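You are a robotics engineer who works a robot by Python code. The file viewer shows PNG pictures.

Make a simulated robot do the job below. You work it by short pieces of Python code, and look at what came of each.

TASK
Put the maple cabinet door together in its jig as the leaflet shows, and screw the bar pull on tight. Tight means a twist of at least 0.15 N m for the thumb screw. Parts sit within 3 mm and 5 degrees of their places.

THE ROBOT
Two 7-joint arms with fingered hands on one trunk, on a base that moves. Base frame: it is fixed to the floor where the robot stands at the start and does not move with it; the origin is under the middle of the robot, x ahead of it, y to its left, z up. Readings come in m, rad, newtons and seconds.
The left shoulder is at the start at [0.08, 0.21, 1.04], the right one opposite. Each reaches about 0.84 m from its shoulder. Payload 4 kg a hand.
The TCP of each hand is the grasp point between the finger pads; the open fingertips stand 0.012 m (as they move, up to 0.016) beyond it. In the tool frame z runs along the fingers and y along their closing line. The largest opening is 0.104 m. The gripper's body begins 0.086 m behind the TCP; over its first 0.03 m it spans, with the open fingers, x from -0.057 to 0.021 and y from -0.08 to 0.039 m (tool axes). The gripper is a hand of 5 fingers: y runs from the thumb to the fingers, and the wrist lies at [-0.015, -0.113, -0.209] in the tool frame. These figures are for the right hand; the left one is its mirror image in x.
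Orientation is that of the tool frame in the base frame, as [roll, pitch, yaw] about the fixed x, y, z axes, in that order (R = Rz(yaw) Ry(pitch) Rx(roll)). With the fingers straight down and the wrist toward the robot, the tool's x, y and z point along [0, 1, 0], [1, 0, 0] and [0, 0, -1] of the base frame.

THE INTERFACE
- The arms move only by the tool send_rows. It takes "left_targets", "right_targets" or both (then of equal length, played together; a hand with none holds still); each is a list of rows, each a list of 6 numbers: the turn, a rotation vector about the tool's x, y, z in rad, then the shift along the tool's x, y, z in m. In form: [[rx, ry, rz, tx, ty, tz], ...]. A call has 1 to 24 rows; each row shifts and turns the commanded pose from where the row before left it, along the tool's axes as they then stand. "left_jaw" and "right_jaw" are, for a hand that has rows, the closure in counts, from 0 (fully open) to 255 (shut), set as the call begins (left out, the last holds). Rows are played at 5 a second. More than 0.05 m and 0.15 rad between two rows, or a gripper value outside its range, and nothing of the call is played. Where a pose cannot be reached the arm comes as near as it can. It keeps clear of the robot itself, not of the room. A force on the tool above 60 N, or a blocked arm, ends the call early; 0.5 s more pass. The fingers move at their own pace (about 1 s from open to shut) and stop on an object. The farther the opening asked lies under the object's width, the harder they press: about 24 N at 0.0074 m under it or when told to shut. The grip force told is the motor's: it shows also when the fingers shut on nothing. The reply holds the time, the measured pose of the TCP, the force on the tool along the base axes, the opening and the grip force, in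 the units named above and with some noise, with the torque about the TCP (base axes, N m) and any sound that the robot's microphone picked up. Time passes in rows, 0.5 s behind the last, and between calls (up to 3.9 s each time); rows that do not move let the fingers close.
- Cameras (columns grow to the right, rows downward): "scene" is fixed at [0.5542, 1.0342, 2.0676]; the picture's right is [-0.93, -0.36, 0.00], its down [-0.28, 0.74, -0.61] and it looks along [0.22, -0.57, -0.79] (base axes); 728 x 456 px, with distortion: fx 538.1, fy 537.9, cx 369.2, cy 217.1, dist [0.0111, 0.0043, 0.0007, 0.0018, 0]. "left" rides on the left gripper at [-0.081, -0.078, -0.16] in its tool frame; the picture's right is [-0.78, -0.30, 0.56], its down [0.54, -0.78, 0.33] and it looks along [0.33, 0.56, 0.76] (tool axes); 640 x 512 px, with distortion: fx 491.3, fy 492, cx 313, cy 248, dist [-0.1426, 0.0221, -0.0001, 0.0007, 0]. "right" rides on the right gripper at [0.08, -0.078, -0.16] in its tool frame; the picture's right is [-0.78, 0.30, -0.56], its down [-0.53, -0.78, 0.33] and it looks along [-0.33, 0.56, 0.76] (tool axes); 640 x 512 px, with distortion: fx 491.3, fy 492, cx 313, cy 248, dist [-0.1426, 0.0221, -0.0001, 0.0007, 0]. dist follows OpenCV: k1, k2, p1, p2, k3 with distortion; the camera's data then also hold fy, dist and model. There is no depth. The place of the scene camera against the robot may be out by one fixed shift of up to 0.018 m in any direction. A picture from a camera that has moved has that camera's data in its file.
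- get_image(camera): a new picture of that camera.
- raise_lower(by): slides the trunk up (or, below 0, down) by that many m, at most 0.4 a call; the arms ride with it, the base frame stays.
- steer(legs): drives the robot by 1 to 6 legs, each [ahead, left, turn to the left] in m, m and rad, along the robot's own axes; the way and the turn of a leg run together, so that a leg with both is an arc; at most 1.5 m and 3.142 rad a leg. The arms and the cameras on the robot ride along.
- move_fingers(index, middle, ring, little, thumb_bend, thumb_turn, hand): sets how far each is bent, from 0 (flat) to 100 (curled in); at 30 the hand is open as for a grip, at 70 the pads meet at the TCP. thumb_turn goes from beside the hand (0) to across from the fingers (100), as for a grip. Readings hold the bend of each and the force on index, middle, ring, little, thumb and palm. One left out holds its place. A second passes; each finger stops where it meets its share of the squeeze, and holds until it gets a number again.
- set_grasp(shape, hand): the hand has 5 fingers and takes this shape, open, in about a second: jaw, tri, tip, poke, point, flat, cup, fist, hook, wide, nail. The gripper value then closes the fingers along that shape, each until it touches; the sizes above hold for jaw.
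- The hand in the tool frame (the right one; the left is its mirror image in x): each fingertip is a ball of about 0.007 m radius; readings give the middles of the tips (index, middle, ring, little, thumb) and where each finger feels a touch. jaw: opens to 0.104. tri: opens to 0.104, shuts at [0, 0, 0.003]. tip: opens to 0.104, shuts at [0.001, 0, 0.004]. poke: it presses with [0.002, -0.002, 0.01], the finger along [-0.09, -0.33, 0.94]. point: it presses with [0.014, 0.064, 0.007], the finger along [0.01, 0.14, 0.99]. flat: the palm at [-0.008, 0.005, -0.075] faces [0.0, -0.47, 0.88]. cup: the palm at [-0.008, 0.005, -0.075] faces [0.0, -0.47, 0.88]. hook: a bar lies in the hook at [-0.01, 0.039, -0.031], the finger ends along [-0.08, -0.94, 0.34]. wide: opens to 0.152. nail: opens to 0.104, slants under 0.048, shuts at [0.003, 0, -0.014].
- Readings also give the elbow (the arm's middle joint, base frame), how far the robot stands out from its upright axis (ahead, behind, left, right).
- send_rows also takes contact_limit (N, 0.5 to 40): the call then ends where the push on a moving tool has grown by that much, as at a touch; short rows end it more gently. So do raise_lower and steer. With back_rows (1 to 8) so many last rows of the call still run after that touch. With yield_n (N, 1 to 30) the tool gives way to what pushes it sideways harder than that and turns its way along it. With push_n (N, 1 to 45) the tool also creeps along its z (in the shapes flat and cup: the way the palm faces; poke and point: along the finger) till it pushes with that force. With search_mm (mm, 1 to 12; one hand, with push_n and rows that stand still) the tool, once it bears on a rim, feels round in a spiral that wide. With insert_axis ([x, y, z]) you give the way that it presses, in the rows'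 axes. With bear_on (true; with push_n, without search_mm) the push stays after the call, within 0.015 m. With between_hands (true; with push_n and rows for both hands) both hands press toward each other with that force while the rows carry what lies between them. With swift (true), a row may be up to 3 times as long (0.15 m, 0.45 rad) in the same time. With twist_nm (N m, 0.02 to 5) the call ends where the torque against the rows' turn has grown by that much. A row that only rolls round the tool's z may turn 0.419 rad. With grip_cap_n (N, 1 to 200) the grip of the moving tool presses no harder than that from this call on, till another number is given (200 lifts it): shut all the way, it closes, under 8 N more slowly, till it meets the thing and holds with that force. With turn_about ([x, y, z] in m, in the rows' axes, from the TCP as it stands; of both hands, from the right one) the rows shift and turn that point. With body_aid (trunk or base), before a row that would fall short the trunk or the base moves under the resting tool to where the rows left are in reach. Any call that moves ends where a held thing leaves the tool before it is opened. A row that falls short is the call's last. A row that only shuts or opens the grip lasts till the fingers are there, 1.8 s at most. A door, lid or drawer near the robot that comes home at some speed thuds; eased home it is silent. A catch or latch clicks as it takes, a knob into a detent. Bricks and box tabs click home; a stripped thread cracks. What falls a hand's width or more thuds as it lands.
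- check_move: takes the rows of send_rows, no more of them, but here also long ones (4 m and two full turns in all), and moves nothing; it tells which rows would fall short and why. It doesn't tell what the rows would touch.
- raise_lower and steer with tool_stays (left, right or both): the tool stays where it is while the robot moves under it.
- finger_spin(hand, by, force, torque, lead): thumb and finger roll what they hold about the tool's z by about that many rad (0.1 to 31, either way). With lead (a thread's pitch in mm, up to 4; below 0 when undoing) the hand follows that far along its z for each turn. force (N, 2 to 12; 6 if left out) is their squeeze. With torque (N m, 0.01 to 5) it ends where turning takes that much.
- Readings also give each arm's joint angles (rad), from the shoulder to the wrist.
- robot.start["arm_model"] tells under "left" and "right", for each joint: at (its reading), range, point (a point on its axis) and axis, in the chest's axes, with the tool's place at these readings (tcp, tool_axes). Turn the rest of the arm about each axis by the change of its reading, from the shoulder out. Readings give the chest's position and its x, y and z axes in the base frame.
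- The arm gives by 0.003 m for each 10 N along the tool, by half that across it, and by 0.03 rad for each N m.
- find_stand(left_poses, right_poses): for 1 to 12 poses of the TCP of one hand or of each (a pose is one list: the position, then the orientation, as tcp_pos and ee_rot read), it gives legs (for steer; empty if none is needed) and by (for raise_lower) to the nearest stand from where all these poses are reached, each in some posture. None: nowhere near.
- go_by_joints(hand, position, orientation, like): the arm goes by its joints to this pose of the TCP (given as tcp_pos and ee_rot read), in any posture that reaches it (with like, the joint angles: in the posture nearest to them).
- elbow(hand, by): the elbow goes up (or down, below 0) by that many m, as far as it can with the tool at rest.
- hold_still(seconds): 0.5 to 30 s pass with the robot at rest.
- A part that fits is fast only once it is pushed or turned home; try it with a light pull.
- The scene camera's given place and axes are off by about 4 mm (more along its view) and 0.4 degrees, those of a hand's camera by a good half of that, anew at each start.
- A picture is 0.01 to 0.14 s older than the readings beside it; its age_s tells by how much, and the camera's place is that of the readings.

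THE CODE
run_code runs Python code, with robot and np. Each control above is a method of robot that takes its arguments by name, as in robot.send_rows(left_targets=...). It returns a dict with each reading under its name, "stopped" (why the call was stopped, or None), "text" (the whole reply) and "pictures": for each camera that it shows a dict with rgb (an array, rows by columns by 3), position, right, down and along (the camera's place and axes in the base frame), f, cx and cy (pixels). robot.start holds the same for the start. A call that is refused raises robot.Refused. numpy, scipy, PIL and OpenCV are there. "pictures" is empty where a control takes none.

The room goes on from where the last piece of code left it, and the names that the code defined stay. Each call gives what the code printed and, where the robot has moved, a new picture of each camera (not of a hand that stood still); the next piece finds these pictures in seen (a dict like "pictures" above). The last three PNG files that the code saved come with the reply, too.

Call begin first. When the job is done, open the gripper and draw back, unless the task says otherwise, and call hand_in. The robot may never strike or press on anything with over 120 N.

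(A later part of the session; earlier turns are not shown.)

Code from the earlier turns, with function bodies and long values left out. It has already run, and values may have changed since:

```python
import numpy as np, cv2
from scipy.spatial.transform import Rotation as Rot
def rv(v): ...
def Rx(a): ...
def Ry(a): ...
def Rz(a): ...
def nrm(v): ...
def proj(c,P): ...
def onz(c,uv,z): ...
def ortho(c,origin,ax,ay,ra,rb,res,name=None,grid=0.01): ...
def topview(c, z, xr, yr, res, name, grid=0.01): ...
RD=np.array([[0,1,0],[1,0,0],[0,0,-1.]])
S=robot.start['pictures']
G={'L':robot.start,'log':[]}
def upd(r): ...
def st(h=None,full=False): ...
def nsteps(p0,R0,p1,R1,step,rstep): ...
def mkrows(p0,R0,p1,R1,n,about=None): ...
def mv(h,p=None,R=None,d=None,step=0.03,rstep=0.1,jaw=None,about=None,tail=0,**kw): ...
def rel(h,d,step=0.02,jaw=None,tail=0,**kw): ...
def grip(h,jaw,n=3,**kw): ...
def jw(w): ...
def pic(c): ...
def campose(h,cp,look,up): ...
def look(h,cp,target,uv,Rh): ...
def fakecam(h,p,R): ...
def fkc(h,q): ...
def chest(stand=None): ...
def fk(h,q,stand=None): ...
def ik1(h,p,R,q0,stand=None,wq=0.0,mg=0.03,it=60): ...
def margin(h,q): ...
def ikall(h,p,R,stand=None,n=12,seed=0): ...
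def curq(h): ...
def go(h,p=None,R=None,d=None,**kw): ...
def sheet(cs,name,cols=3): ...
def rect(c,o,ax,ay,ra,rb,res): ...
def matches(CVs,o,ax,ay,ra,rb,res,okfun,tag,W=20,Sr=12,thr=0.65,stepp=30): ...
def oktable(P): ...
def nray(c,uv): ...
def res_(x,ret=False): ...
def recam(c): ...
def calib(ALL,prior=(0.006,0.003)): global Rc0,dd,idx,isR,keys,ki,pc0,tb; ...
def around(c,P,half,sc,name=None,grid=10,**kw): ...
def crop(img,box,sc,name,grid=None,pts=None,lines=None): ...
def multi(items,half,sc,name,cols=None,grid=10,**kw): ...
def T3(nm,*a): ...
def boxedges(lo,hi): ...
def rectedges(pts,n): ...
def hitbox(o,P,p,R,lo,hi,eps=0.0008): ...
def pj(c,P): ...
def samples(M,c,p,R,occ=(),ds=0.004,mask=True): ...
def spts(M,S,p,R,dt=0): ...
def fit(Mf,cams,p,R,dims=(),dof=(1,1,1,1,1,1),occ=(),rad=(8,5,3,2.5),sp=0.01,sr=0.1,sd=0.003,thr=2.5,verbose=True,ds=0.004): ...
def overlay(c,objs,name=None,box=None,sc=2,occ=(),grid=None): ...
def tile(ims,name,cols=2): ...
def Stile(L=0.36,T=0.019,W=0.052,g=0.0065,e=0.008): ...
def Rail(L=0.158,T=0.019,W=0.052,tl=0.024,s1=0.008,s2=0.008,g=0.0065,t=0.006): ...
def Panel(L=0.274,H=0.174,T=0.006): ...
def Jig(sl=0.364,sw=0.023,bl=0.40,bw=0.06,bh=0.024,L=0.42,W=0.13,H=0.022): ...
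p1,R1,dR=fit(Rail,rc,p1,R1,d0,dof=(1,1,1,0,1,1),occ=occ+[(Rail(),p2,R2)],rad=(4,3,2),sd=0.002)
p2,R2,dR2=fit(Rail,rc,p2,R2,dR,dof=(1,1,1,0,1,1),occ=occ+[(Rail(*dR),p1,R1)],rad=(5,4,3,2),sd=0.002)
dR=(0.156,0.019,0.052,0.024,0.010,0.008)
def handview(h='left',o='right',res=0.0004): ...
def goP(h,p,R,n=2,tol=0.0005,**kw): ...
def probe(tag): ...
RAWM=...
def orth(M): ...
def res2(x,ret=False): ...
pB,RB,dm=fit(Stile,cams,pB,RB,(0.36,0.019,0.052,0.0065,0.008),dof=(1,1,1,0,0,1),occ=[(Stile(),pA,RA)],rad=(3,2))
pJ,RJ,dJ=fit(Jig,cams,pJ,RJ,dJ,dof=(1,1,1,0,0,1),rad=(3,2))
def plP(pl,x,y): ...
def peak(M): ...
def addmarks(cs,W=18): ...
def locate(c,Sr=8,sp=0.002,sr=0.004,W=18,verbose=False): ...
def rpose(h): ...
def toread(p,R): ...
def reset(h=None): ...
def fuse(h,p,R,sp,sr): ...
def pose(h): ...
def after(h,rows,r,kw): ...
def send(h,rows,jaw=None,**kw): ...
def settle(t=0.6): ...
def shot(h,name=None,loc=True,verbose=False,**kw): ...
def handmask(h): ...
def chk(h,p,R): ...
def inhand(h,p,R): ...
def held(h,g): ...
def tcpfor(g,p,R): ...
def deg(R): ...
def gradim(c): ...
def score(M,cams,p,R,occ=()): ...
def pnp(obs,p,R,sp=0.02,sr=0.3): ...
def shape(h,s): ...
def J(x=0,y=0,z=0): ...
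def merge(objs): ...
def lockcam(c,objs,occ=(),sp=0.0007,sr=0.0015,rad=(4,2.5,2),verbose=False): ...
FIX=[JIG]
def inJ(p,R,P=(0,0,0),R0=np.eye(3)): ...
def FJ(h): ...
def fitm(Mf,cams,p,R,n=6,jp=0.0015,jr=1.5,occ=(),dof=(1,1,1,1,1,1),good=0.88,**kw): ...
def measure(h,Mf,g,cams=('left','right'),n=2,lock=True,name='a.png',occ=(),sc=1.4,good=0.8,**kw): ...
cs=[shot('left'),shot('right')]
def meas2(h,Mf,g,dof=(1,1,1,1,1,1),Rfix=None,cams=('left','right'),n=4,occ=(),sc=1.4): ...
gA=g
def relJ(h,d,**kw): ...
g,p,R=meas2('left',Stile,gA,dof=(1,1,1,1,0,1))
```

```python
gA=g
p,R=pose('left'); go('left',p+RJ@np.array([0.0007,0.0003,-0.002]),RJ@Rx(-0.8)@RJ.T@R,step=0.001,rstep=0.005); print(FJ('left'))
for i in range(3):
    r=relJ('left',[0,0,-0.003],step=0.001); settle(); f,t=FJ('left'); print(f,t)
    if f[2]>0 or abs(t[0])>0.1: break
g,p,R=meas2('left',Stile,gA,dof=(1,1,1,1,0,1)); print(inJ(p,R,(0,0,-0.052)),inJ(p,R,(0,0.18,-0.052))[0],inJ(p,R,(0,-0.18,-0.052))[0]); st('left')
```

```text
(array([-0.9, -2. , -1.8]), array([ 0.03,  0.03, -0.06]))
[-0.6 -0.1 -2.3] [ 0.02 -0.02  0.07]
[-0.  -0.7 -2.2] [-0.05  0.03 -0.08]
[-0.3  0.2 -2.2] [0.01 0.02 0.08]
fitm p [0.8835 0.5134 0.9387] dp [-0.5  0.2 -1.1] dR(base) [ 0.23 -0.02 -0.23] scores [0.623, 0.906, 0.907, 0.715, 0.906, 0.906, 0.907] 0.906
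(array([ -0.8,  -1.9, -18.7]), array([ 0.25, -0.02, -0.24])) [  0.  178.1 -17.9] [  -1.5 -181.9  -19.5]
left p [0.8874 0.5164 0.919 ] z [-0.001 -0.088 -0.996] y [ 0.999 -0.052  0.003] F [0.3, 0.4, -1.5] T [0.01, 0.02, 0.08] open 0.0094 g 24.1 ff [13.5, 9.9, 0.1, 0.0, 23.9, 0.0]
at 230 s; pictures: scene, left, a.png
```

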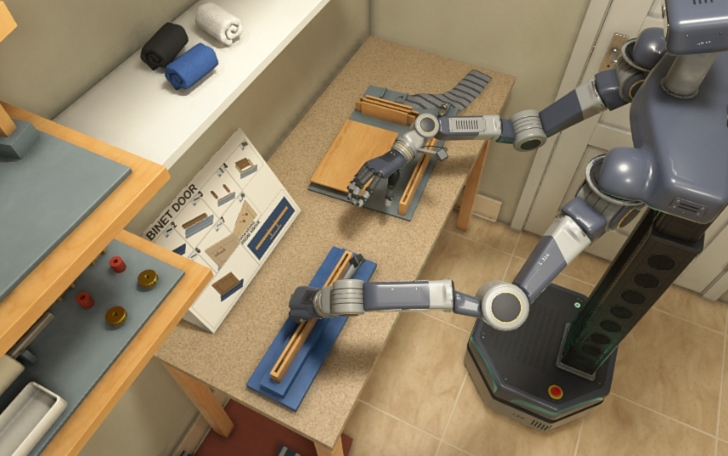

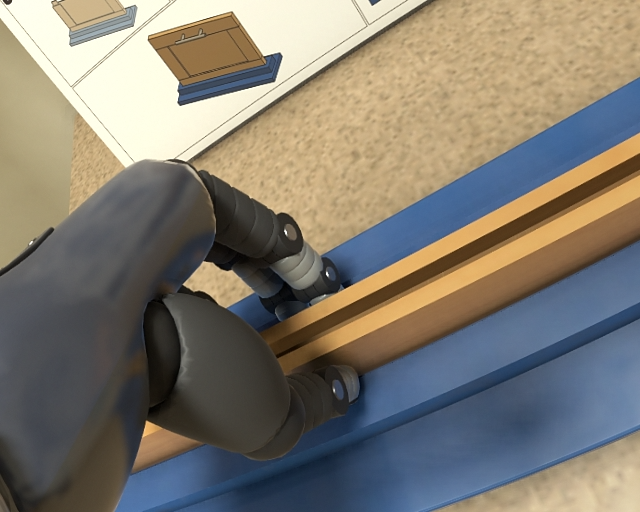

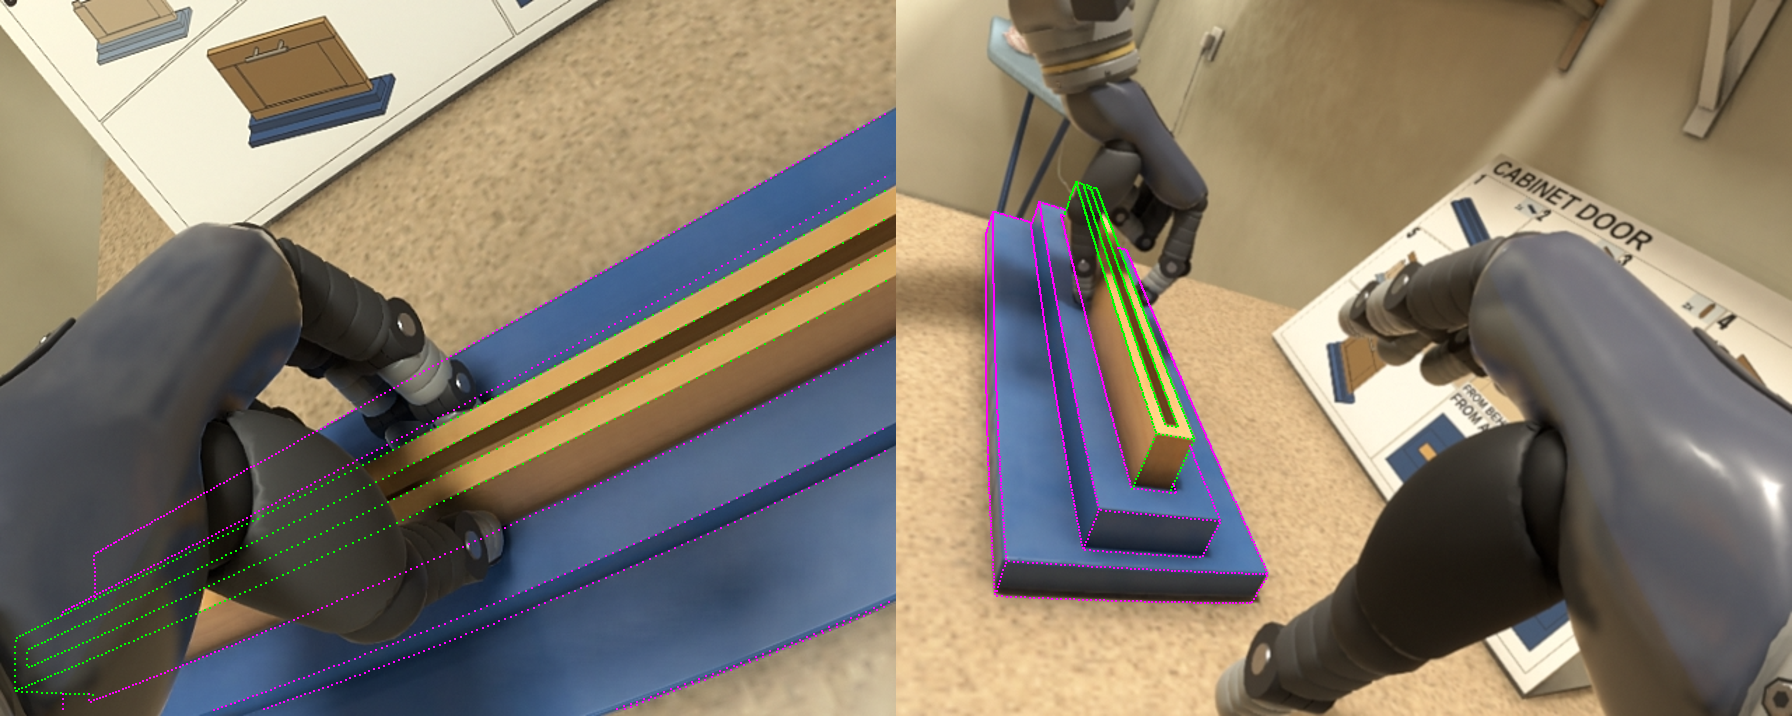

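```python
r=relJ('left',[0,0,-0.003],step=0.001,contact_limit=4); settle(); print(FJ('left'))
grip('left',jw(0.04),5); rel('left',[0,0,0.06]); settle()
p,R=look('left',[0.78,0.52,1.20],J(0,0.08,0.02),(470,230),Rz(-10)@RD); go('left',p,R)
cs=[shot('left'),shot('right')]
for c in cs: lockcam(c,FIX,occ=[(Stile(),J(z=0.028),RJ)])
p,R=fitm(Stile,cs,J(z=0.028),RJ,n=4,dof=(1,1,1,1,0,1),occ=FIX); print(inJ(p,R,(0,0,-0.052)),inJ(p,R,(0,0.18,-0.052))[0],inJ(p,R,(0,-0.18,-0.052))[0])
tile([overlay(c,[(Stile(),p,R)]+FIX,sc=1.4) for c in cs],'a.png')
```

```text
>> stopped in row 3 (left hand): the force on the tool changed by as much as was asked; the commanded pose now lies on the row's line, as far along as the tool got | stopped in row 3 (left hand): the force on the tool changed by as much as was asked; the commanded pose now lies on the row's line, as far along as the tool got
(array([ 0. ,  0.6, -0.9]), array([-0.01,  0.01,  0.  ]))
fitm p [0.8841 0.5154 0.9346] dp [-0.5 -0.1  1.2] dR(base) [-0.18  0.02 -0.1 ] scores [0.976, 0.976, 0.977, 0.922, 0.976, 0.976, 0.787] 0.977
(array([ -0.4,  -0.3, -22.8]), array([-0.18,  0.  , -0.1 ])) [ -0.1 179.7 -23.4] [  -0.8 -180.3  -22.2]
at 239 s; pictures: scene, left, a.png
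```

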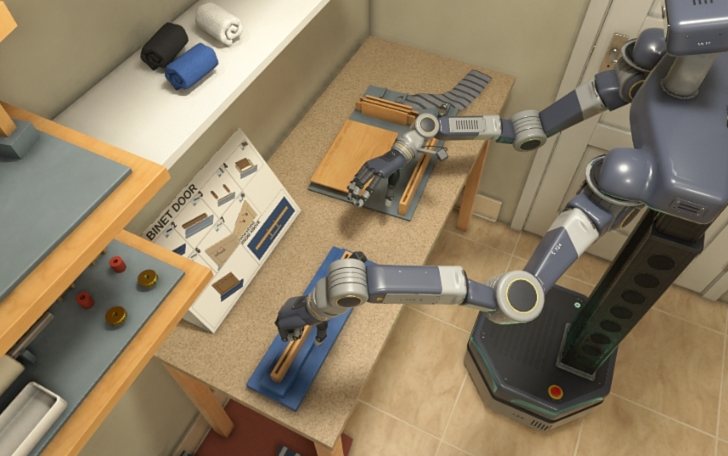

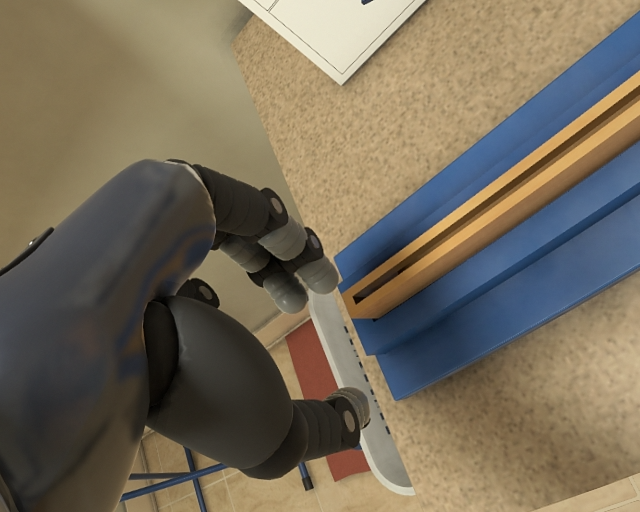

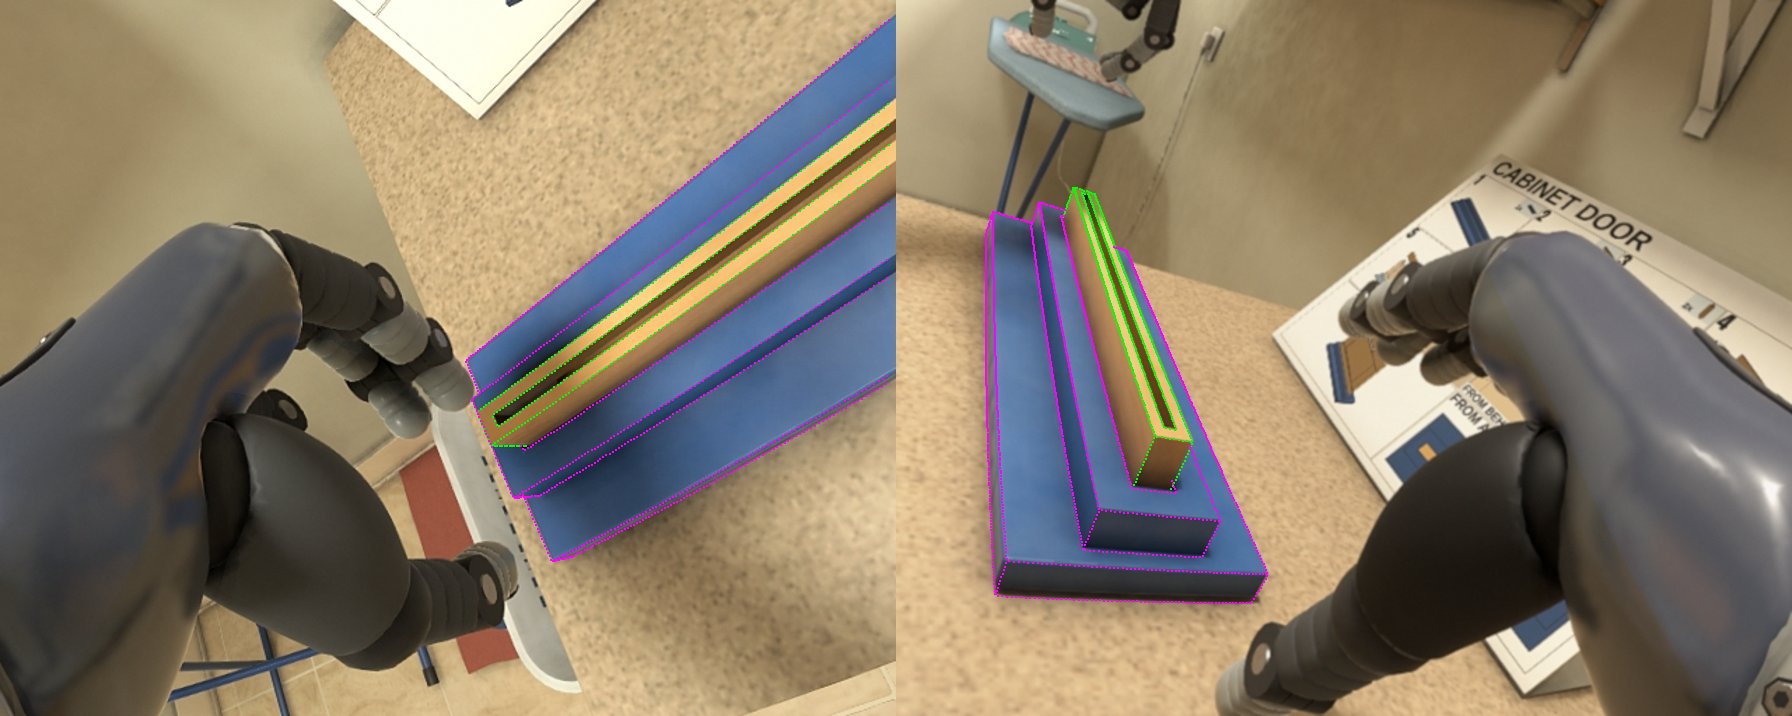

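```python
go('right',[0.76,0.02,1.10],Rz(45)@Ry(-20)@RD)
go('left',J(0,0.11,0.10),RJ@RD); shape('left','poke'); settle(); st('left',True)
for y in (0.11,-0.11):
    go('left',J(0.002,y,0.08),RJ@RD); go('left',J(0.002,y,0.045),RJ@RD,step=0.015)
    r=relJ('left',[0,0,-0.016],step=0.002,contact_limit=14); settle(); print(FJ('left'),inJ(*rpose('left'))[0],G['L']['left_fingertips'][0],G['L']['left_finger forces'])
    relJ('left',[0,0,0.04]); settle()
```

```text
>> None | left hand out of reach, approached as far as the arm can: row 3 (row 3: joint 4 at its end (1 is at the shoulder); short by 0.012 m and 0.052 rad)
  (not at the aim: [-0.0084  0.0002  0.008 ] )
  mv left off by [-0.0084  0.0002  0.008 ] 0.045
left p [0.8863 0.6254 1.0133] z [-0.017  0.041 -0.999] y [ 0.996 -0.088 -0.021] F [-0.6, 1.0, -0.9] T [-0.02, -0.01, 0.02] open 0.0001 g 0.1 ff [0.1, 0.0, 0.0, 0.1, 0.0, 0.0]
   q [0.86, 1.534, -0.932, 0.051, 1.403, -1.131, -0.955] elbow [0.5432, 0.4443, 1.217] bend [71.0, 93.0, 95.0, 96.0, 100.0, 100.0] 
   tips [[-0.0021, 0.0001, 0.0039], [0.0088, -0.0029, -0.0469], [0.0248, -0.0075, -0.0553], [0.0369, -0.0092, -0.0618], [-0.0052, -0.0028, -0.0407]] 
base [0.2478, 0.0223, -0.075] chest [0.2509, 0.0234, 1.2419] t 245.3
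  >> None | left hand out of reach, approached as far as the arm can: row 1 (row 1: joint 4 at its end (1 is at the shoulder); short by 0.025 m and 0.035 rad)
  (not at the aim: [-0.0112 -0.0013  0.0241] )
  mv left off by [-0.0112 -0.0013  0.0241] 0.042
  >> None | left hand out of reach, approached as far as the arm can: row 2 (row 2: joint 4 at its end (1 is at the shoulder); short by 0.013 m and 0.017 rad)
  (not at the aim: [-0.0096 -0.0042  0.0476] )
  mv left off by [-0.0096 -0.0042  0.0476] 0.036
  >> None | left hand out of reach, approached as far as the arm can: row 8 (row 8: joint 4 at its end (1 is at the shoulder); short by 0.003 m and 0.0 rad)
(array([ 0.3,  0.3, -0.3]), array([0.03, 0.01, 0.  ])) [ -5.3 105.9  79. ] [-0.0021, 0.0001, 0.0039] [0.0, 0.0, 0.1, 0.1, 0.1, 0.0]
  (not at the aim: [ 0.002  -0.0012  0.0087] )
(array([ 1.1,  1.4, 12.8]), array([-0.07, -0.08, -0.01])) [   4.1 -110.9   38. ] [-0.0018, 0.0003, 0.0027] [13.7, 0.0, 0.1, 0.0, 0.0, 0.0]
at 262 s; pictures: scene, right, left
```

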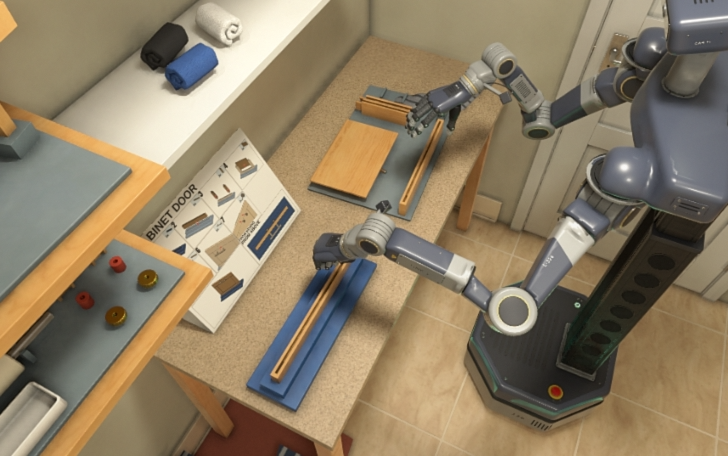

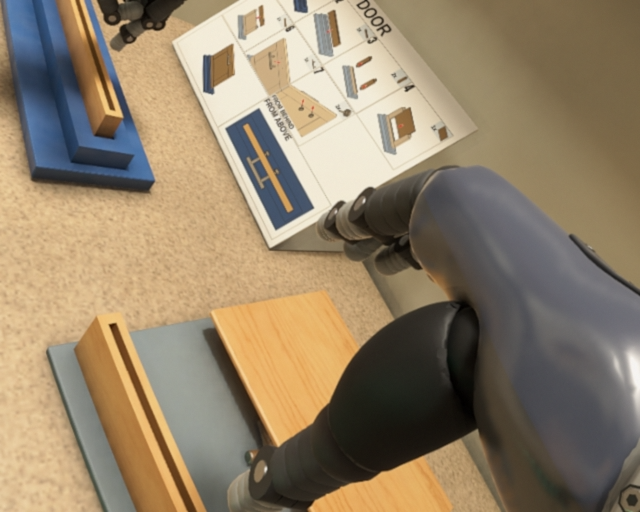

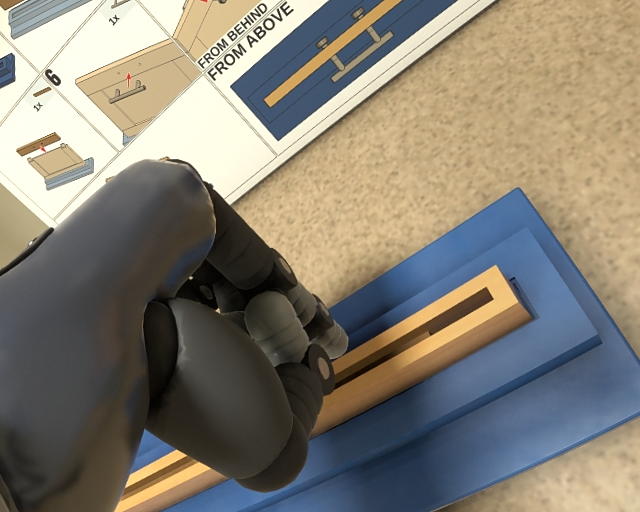

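```python
lib10=r'''
def mv(h,p=None,R=None,d=None,step=0.03,rstep=0.1,jaw=None,about=None,tail=0,check=True,**kw):
    p0,R0=pose(h)
    p1=p0.copy() if p is None else np.array(p,float)
    if d is not None: p1=p1+np.array(d,float)
    R1=R0 if R is None else R
    n=nsteps(p0,R0,p1,R1,step,rstep); rows=mkrows(p0,R0,p1,R1,n,about)+[[0.]*6]*tail
    if check and (np.linalg.norm(p1-p0)>0.004 or np.linalg.norm(Rot.from_matrix(R0.T@R1).as_rotvec())>0.02):
        t=robot.check_move(**{h+'_targets':mkrows(p0,R0,p1,R1,min(n,24),about)})['text'].split('\n')[0]
        if not t.startswith('every row'): raise RuntimeError(t)
    for i in range(0,len(rows),24):
        r=send(h,rows[i:i+24],jaw,**kw)
        if r['stopped']: break
    pe,Re=pose(h); e=np.linalg.norm(pe-p1); er=np.linalg.norm(Rot.from_matrix(Re.T@R1).as_rotvec())
    if not r['stopped'] and (e>0.006 or er>0.03): print('  mv',h,'off by',(pe-p1).round(4),round(er,3))
    return r
def upd(r):
    G['L']=r; G['log'].append({k:v for k,v in r.items() if k not in('pictures',)})
    ex=[l for l in r['text'].split('\n') if not any(l.startswith(k) for k in ('left_','right_','time','trunk travel','robot x','stands out','chest ','left joints allow','right joints allow')) and l.strip()]
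    if ex or r.get('stopped'): print('  >>',(' / '.join(ex) or r.get('stopped')).replace("; the commanded pose now lies on the row's line, as far along as the tool got",''))
    return r
def stand(): return np.array(G['L']['robot x, y, heading'])
def drive(x,y,th=-0.085,**kw):
    s=stand(); d=rv([0,0,-s[2]])@np.array([x-s[0],y-s[1],0])
    if abs(th-s[2])<0.015: legs=[[float(d[0]),float(d[1]),0.]]
    else: legs=[[float(d[0]),float(d[1]),0.],[0.,0.,float(th-s[2])]]
    r=upd(robot.steer(legs=legs,**kw)); reset(); settle(1.0); print('stand',stand(),G['L']['chest position']); return r
def trunk(z,**kw):
    by=z-G['L']['chest position'][2]; r=upd(robot.raise_lower(by=float(by),**kw)); reset(); settle(0.8); return r
def drift(h):
    c=shot(h,Sr=14,sp=0.006,sr=0.008,verbose=True)
    if c['located']:
        p,R=c['tcp']; rp,rR=c['raw']; R2=rR@RAWM[h][1].T; p2=rp-R2@RAWM[h][0]; pr,Rr=c['read']
        print(h,'world-reading mm',((p-(pr+p2)/2)*1000).round(1),'deg',(deg(R@Rr.T)+deg(R@R2.T))/2)
    return c
'''
open('lib10.py','w').write(lib10); exec(lib10)
print('wall',[onz(S['scene'],uv,0).round(2) for uv in [(470,215),(510,228),(600,255),(700,290)]],'legs',[onz(S['scene'],uv,0).round(2) for uv in [(462,228),(228,430)]])
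shape('left','tri')
go('left',[0.72,0.36,1.12],RJ@RD)
go('right',[0.70,-0.16,1.10],Rz(15)@RD)
drive(0.36,0.012)
drift('left');drift('right'); st(full=True)
```

```text
wall [array([ 0.67, -0.64,  0.  ]), array([ 0.47, -0.63,  0.  ]), array([ 0.05, -0.62,  0.  ]), array([-0.37, -0.59,  0.  ])] legs [array([ 0.68, -0.55,  0.  ]), array([1.26, 0.67, 0.  ])]
stand [ 0.3581  0.0124 -0.073 ] [0.3644, 0.011, 1.2433]
 locate left n 182 182 dp [-0.6  1.1  0.1] dr [ 0.1 -1.5 -1.3] sd [0.24 0.18 0.23]
left world-reading mm [-0.5  1.3  0.1] deg [ 0.015 -0.075  0.085]
 locate right n 61 61 dp [-0.9  0.2  0.1] dr [ 0.4  1.3 -0.9] sd [0.93 0.55 1.13]
right world-reading mm [-0.7  0.1  0.2] deg [-0.06 -0.06  0.03]
left p [0.8368 0.3506 1.119 ] z [-0.001 -0.    -1.   ] y [ 0.995 -0.099 -0.001] F [0.1, -0.6, 0.3] T [0.0, -0.02, -0.01] open 0.0975 g 0.1 ff [0.0, 0.0, 0.0, 0.0, 0.1, 0.0]
   q [1.435, 1.354, -1.044, 1.876, 1.3, -1.515, 0.288] elbow [0.5021, 0.503, 1.1679] bend [30.0, 30.0, 95.0, 96.0, 34.0, 97.0] 
   tips [[-0.0095, 0.0582, 0.0031], [0.0087, 0.0594, 0.0039], [0.0258, -0.0067, -0.0559], [0.0373, -0.009, -0.0619], [-0.0007, -0.0587, 0.0021]] 
right p [ 0.8178 -0.1732  1.1011] z [ 0.002 -0.003 -1.   ] y [0.965 0.261 0.001] F [-0.1, 0.4, -0.6] T [0.02, -0.03, -0.01] open 0.1037 g 0.0 ff [0.0, 0.0, 0.0, 0.0, 0.0, 0.0]
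   q [0.442, 0.909, -0.555, 2.002, 0.654, -2.009, 0.262] elbow [0.6159, -0.324, 1.0453] bend [30.0, 30.0, 30.0, 30.0, 30.0, 97.0] 
   tips [[0.0057, 0.0578, 0.0035], [-0.0114, 0.059, 0.0043], [-0.0276, 0.0591, 0.0003], [-0.0433, 0.057, -0.0191], [0.0002, -0.059, 0.0021]] 
base [0.3581, 0.0124, -0.073] chest [0.3644, 0.011, 1.2433] t 271.5
at 274 s; pictures: scene, right, left
```

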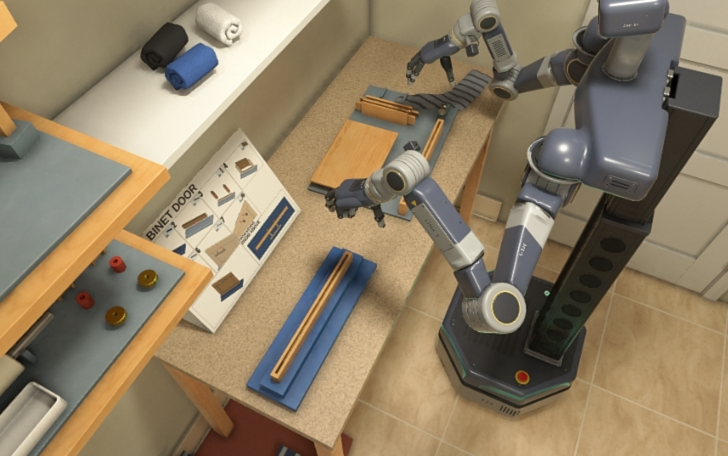

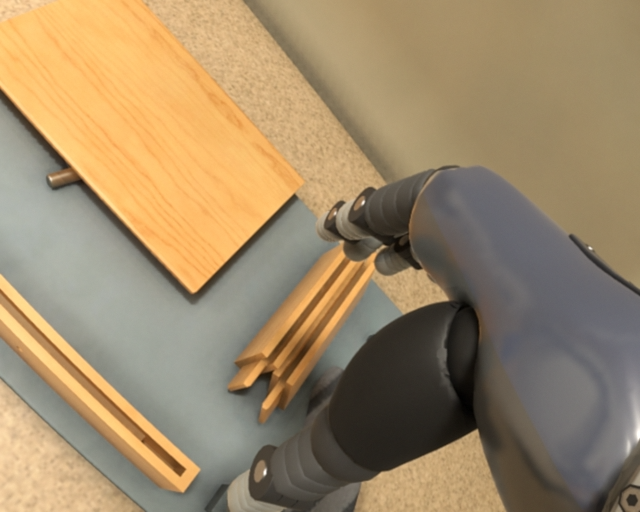

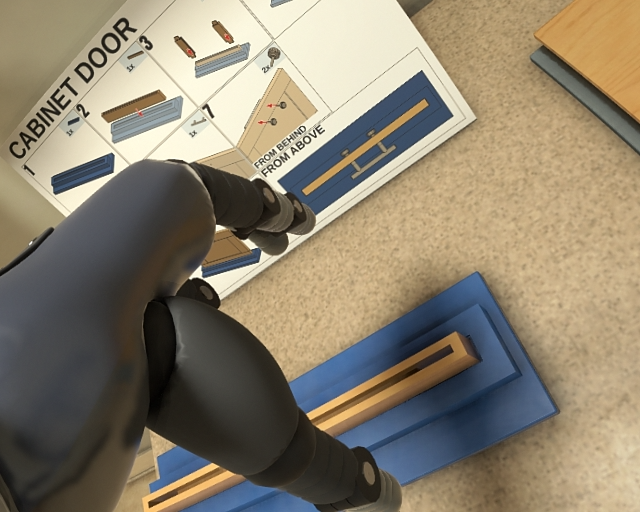

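```python
RailM=lambda:Rail(*dR)
p,R=look('right',[0.80,-0.24,1.17],[0.96,-0.24,0.90],(170,250),Rz(10)@RD); go('right',p,R)
p,R=look('left',[0.72,0.10,1.12],[0.95,-0.24,0.91],(470,230),Rz(-60)@Ry(-20)@RD); print(p); go('left',p,R)
cs=[shot('left',verbose=True),shot('right',verbose=True)]
SB=(Stile(),pB,RB)
p1,R1=fitm(RailM,cs,p1*[1,1,0]+[0,0,0.9228],Rz(88.3),n=2,dof=(1,1,0,0,0,1),occ=[SB,(RailM(),p2,R2)])
p2,R2=fitm(RailM,cs,p2,R2,n=3,dof=(1,1,1,0,1,1),occ=[SB,(RailM(),p1,R1)]); print(R1,R2)
tile([overlay(c,[(RailM(),p1,R1),(RailM(),p2,R2),SB],sc=2.6,box=b) for c,b in zip(cs,[(320,80,640,380),(20,80,340,380)])],'a.png')
```

```text
[0.8679 0.0067 1.0351]
 locate left n 42 42 dp [-0.1  0.1  0.4] dr [-0.8 -1.4  0.2] sd [1.32 0.46 1.27]
 locate right n 41 41 dp [-0.9 -1.   0.2] dr [ 0.9 -0.1  0.2] sd [0.66 0.95 0.82]
fitm p [ 0.9672 -0.224   0.9228] dp [1.1 0.8 0. ] dR(base) [0.   0.   0.15] scores [0.881, 0.888, 0.889, 0.897, 0.864] 0.888
fitm p [ 0.9642 -0.2422  0.9235] dp [1.8 0.9 0.1] dR(base) [-0.    0.12  0.22] scores [0.973, 0.973, 0.95, 0.953, 0.974, 0.858] 0.973
[[ 0.027  -0.9996  0.    ]
 [ 0.9996  0.027   0.    ]
 [ 0.      0.      1.    ]] [[ 0.0252 -0.9996  0.0132]
 [ 0.8833  0.0284  0.468 ]
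 [-0.4682 -0.0002  0.8836]]
at 284 s; pictures: scene, right, left, a.png
```

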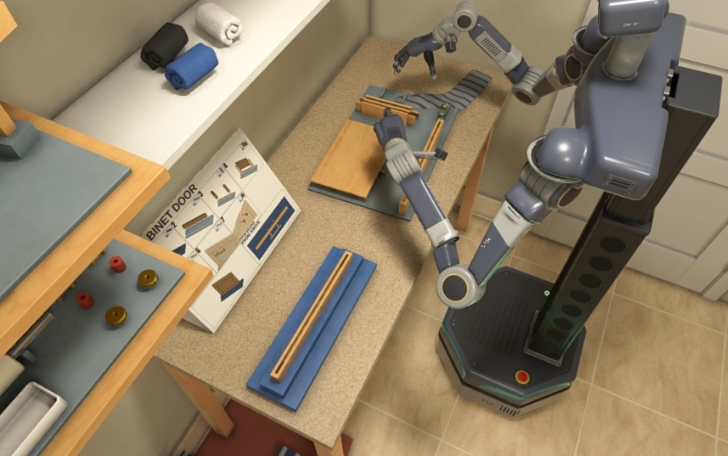

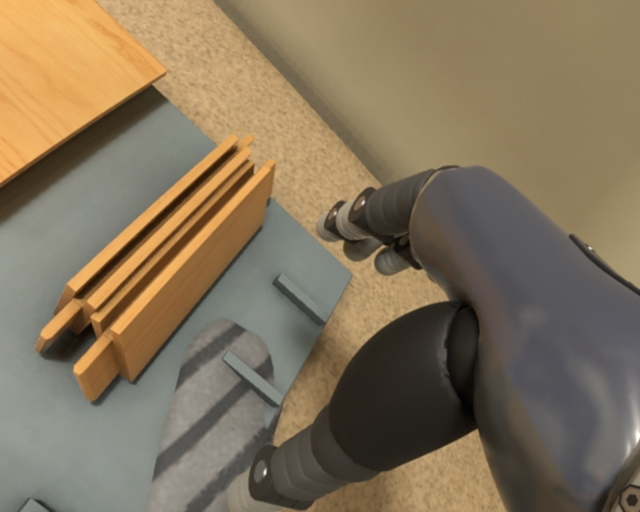

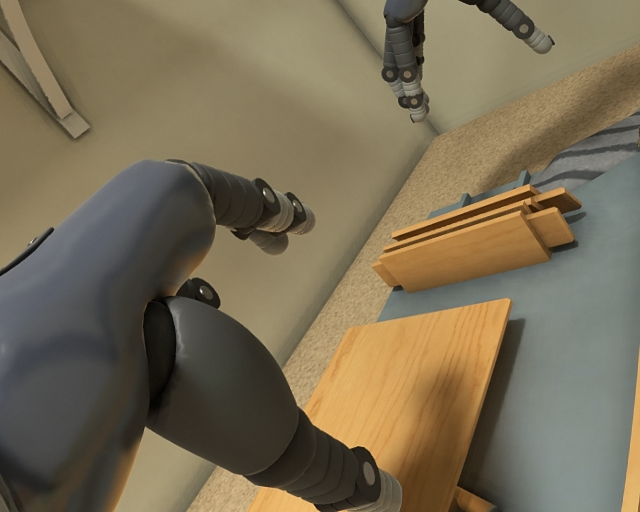

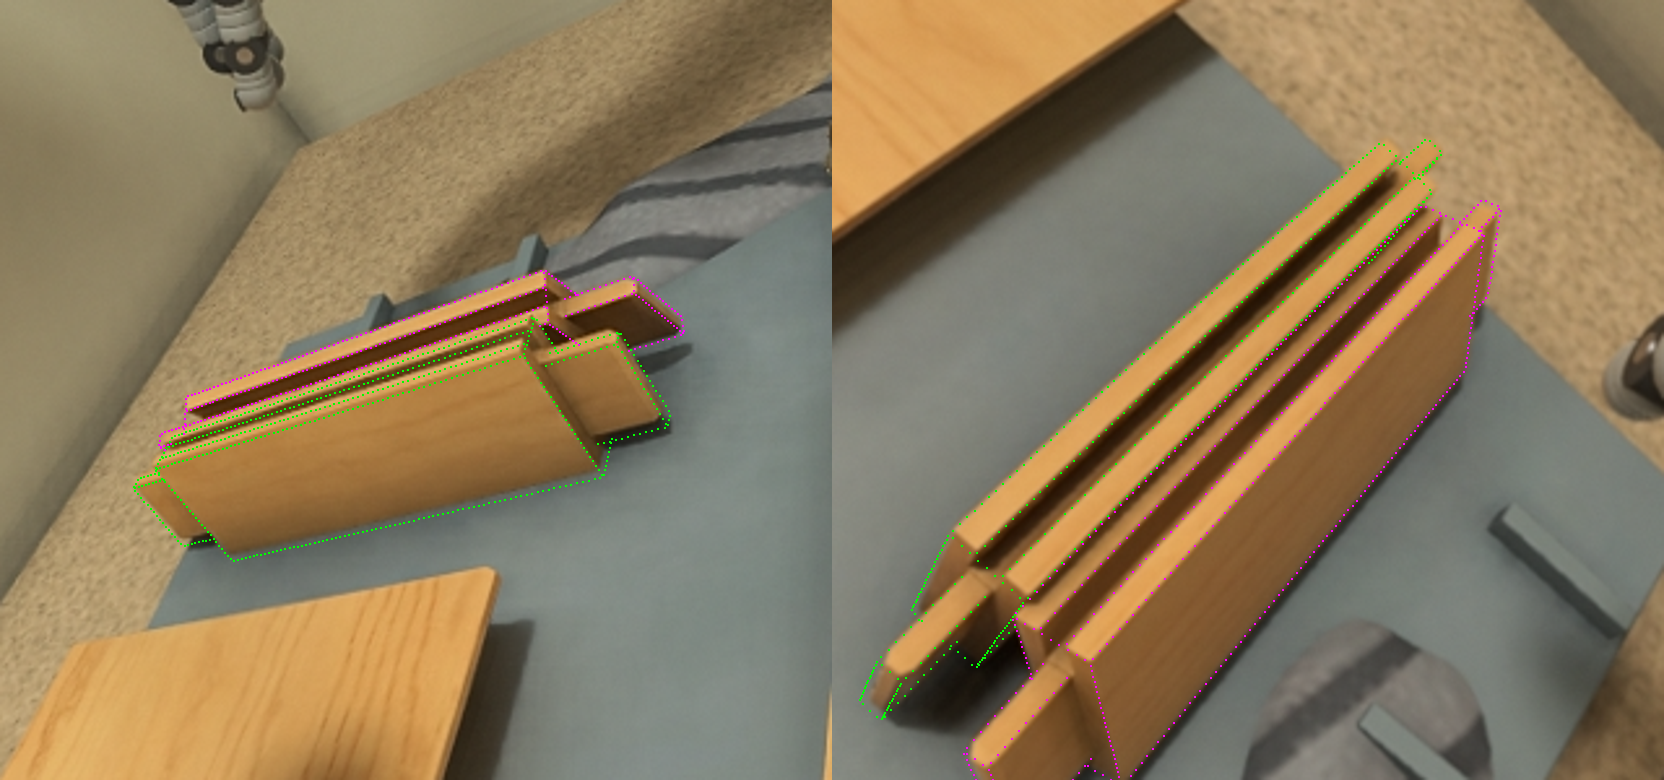

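```python
p1,R1=fitm(RailM,cs,p1,R1,n=2,dof=(1,1,1,0,1,1),occ=[SB,(RailM(),p2,R2)]); print(R1)
print('rail1 top right edge',p1+R1@[-0.0095,0,0],'rail2 lip',p2+R2@[-0.00325,0,0],p2+R2@[-0.0095,0,0],'pivot',p2+R2@[0.0095,0,-0.052])
shape('right','poke'); settle(); tipR=np.array(G['L']['right_fingertips'][0]); print(tipR)
Rp=Rz(-1.6)@RD
go('right',np.array([0.962,-0.239,0.96])-Rp@tipR,Rp)
go('right',np.array([0.962,-0.239,0.938])-Rp@tipR,Rp,step=0.01)
cs=[shot('left',verbose=True),shot('right',verbose=True)]
tipR=np.array(G['L']['right_fingertips'][0]);p,R=pose('right');print(p+R@tipR)
OB=[(RailM(),p1,R1),(RailM(),p2,R2)]
def circ(c,P,r,n=16):
    v=nrm(P-c['position']);a=nrm(np.cross(v,[0,0,1]));b=np.cross(v,a);q=[P+r*(a*np.cos(t)+b*np.sin(t)) for t in np.linspace(0,2*np.pi,n+1)];return list(zip(q[:-1],q[1:]))
for c in cs: lockcam(c,OB,sp=0.0015,verbose=True)
ims=[]
for c in cs:
    u,v=proj(c,p+R@tipR)[0]; ims.append(crop(c,(u-70,v-60,u+70,v+60),6,None,lines=circ(c,p+R@tipR,0.0073)+[(p2+R2@[-0.0095,-0.078,0],p2+R2@[-0.0095,0.078,0]),(p1+R1@[0.0095,-0.078,0],p1+R1@[0.0095,0.078,0])]))
tile(ims,'a.png')
```

```text
fitm p [ 0.9676 -0.2241  0.9249] dp [ 0.4 -0.1  2.1] dR(base) [-1.25  0.03 -0.03] scores [0.971, 0.971, 0.97, 0.971, 0.971] 0.971
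[[ 0.0275 -0.9996  0.0006]
 [ 0.9994  0.0275  0.0218]
 [-0.0218 -0.      0.9998]]
rail1 top right edge [ 0.9674 -0.2336  0.9251] rail2 lip [ 0.9641 -0.245   0.9251] [ 0.964  -0.2506  0.928 ] pivot [ 0.9638 -0.2581  0.8731]
[0.0014 0.0011 0.0035]
 locate left n 40 40 dp [-0.3  0.5  0.4] dr [-0.5 -1.4  0.6] sd [1.31 0.5  1.26]
 locate right n 30 30 dp [-0.2 -0.7 -0.2] dr [-0.2 -1.1  1.2] sd [0.55 0.75 0.73]
[ 0.9614 -0.2393  0.9375]
fit p [0.7212 0.1007 1.12  ] dp [-0.1  0.1 -0.2] drot(obj,deg) [-0.01 -0.   -0.02] dims [] res [(461, 0.25)]
fit p [ 0.8852 -0.1592  1.1025] dp [-0.1 -0.6  0.9] drot(obj,deg) [0.26 0.04 0.  ] dims [] res [(322, 0.26)]
at 294 s; pictures: scene, right, a.png
```

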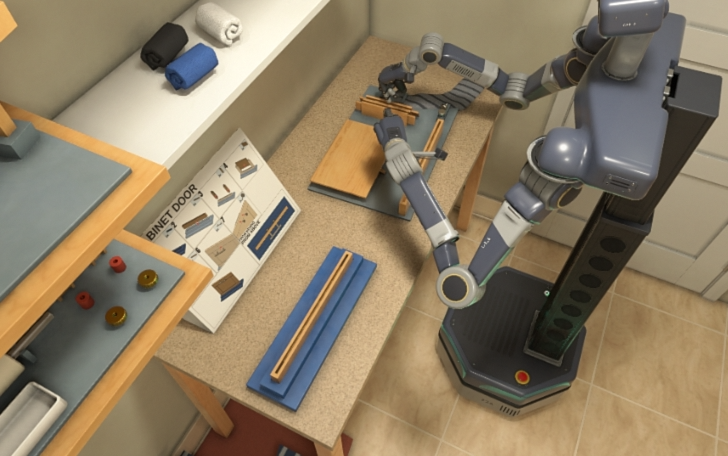

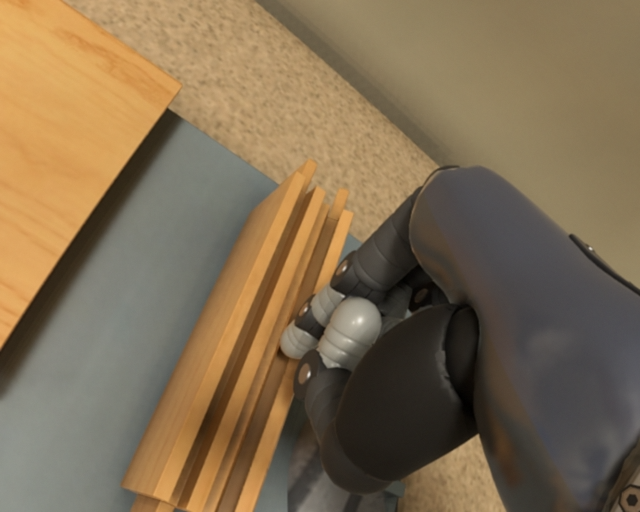

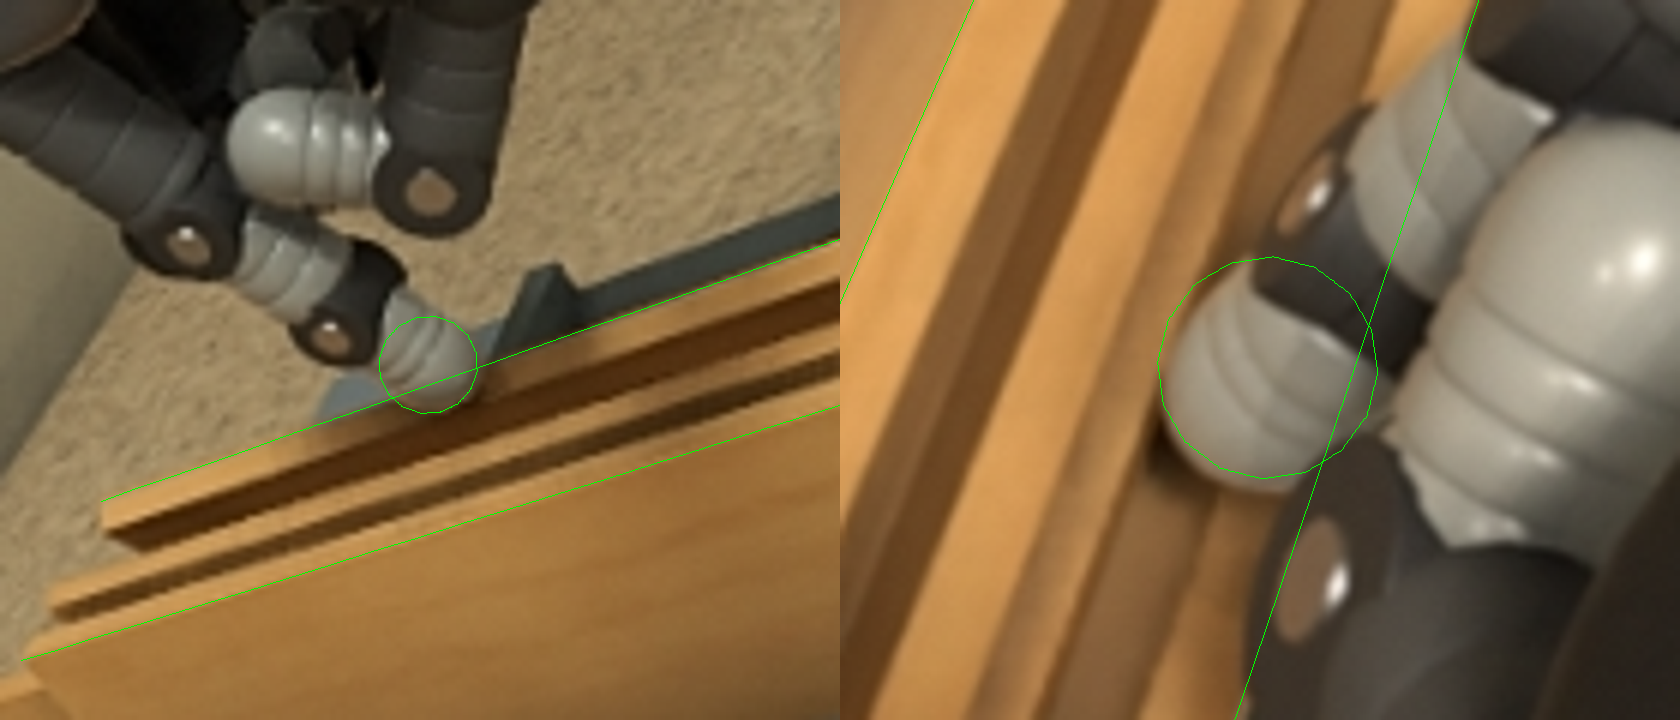

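```python
rel('right',[0,0,-0.0058],step=0.002); settle(); st('right')
rel('right',[-0.0003,-0.012,0.0004],step=0.0012); settle(); st('right'); ca=shot('left',loc=False)
rel('right',[-0.0004,-0.0145,0.0],step=0.0012); settle(); st('right'); cb=shot('left',loc=False)
tile([crop(c,(360,130,620,320),3,None) for c in (ca,cb)],'a.png')
```

```text
right p [ 0.9605 -0.2415  0.9342] z [-0.001  0.002 -1.   ] y [ 1.    -0.031 -0.001] F [0.3, -0.5, -0.4] T [0.0, 0.02, -0.01] open 0.0002 g 0.0 ff [0.1, 0.0, 0.0, 0.0, 0.0, 0.1]
right p [ 0.9604 -0.2531  0.9345] z [-0.     0.003 -1.   ] y [ 1.    -0.031 -0.   ] F [0.4, 0.6, 3.5] T [0.01, 0.01, 0.02] open 0.0002 g 0.1 ff [3.4, 0.0, 0.1, 0.0, 0.1, 0.1]
right p [ 0.9605 -0.2672  0.9348] z [ 0.     0.003 -1.   ] y [ 1.    -0.031  0.   ] F [-0.9, 0.0, 4.1] T [0.04, -0.03, -0.02] open 0.0002 g 0.0 ff [4.1, 0.0, 0.1, 0.0, 0.0, 0.0]
at 304 s; pictures: scene, right, a.png
```

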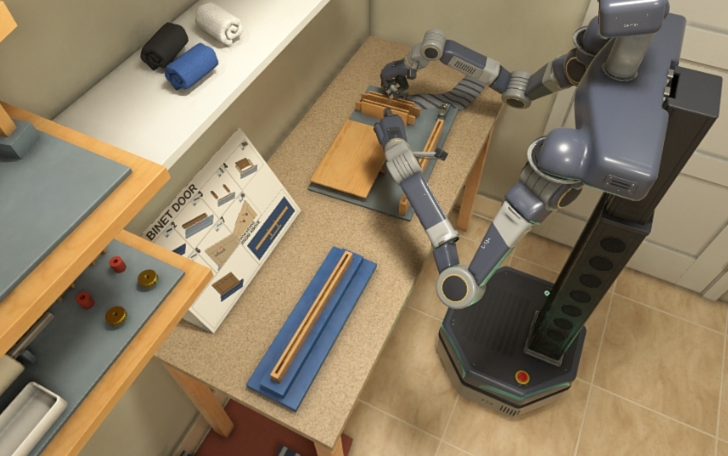

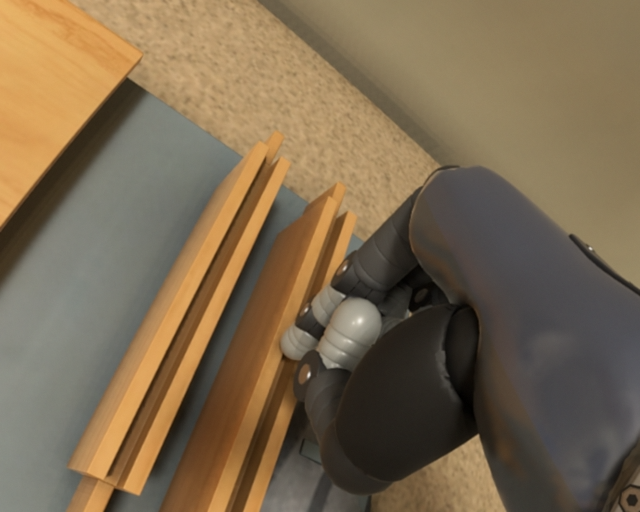

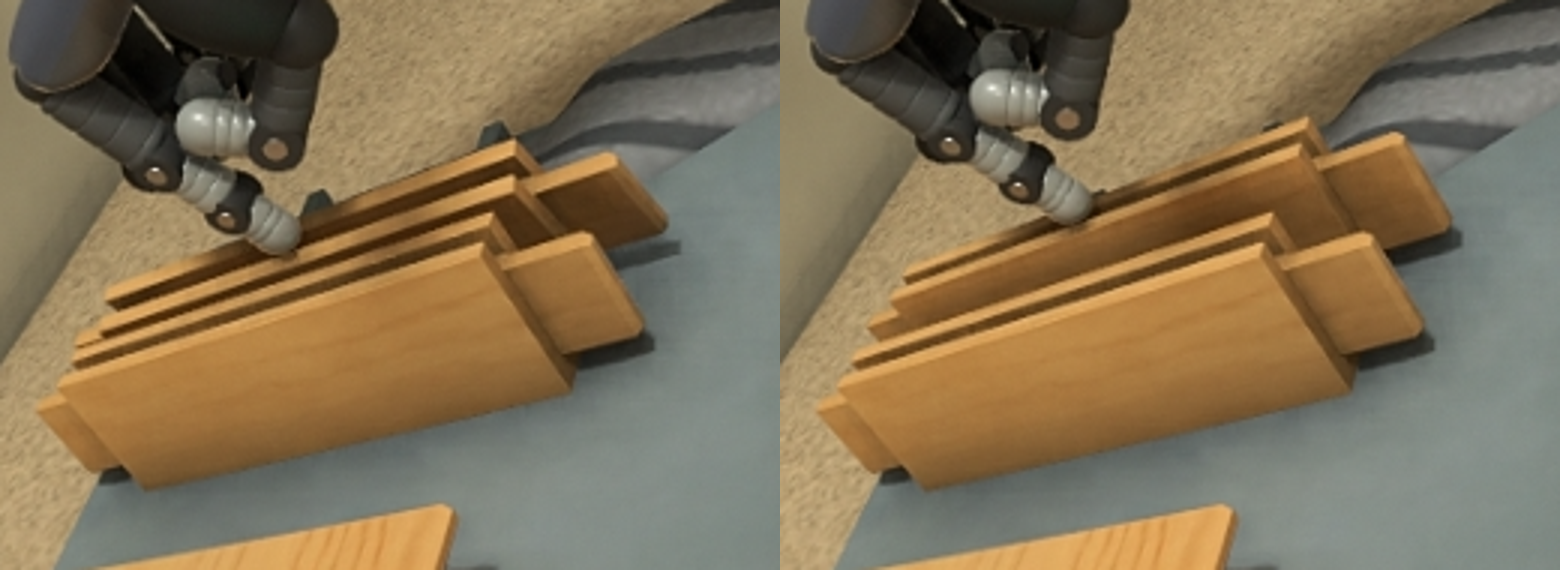

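```python
rel('right',[0,0,0.006],step=0.001); rel('right',[0,0,0.05]); settle()
p,R=look('right',[0.80,-0.26,1.17],[0.96,-0.25,0.90],(170,250),Rz(10)@RD); go('right',p,R)
cs=[shot('left'),shot('right')]
p2=np.array([0.9636,-0.2676,0.925]);R2=R1.copy()
p2,R2=fitm(RailM,cs,p2,R2,n=3,dof=(1,1,1,0,1,1),occ=[SB,(RailM(),p1,R1)])
p1,R1=fitm(RailM,cs,p1,R1,n=1,dof=(1,1,1,0,1,1),occ=[SB,(RailM(),p2,R2)]); print(R1,R2)
tile([overlay(c,[(RailM(),p1,R1),(RailM(),p2,R2),SB],sc=2.6,box=b) for c,b in zip(cs,[(320,80,640,380),(20,80,340,380)])],'a.png')
```

```text
fitm p [ 0.9639 -0.2676  0.925 ] dp [ 0.3 -0.  -0. ] dR(base) [ 0.77 -0.02 -0.05] scores [0.967, 0.97, 0.968, 0.969, 0.968, 0.967] 0.967
fitm p [ 0.9678 -0.2243  0.9247] dp [ 0.1 -0.2 -0.2] dR(base) [ 0.72 -0.02  0.07] scores [0.97, 0.969, 0.97, 0.969] 0.969
[[ 0.0264 -0.9997  0.0003]
 [ 0.9996  0.0264  0.0093]
 [-0.0093  0.      1.    ]] [[ 0.0283 -0.9996  0.0002]
 [ 0.9996  0.0283  0.0084]
 [-0.0084 -0.      1.    ]]
at 314 s; pictures: scene, right, a.png
```

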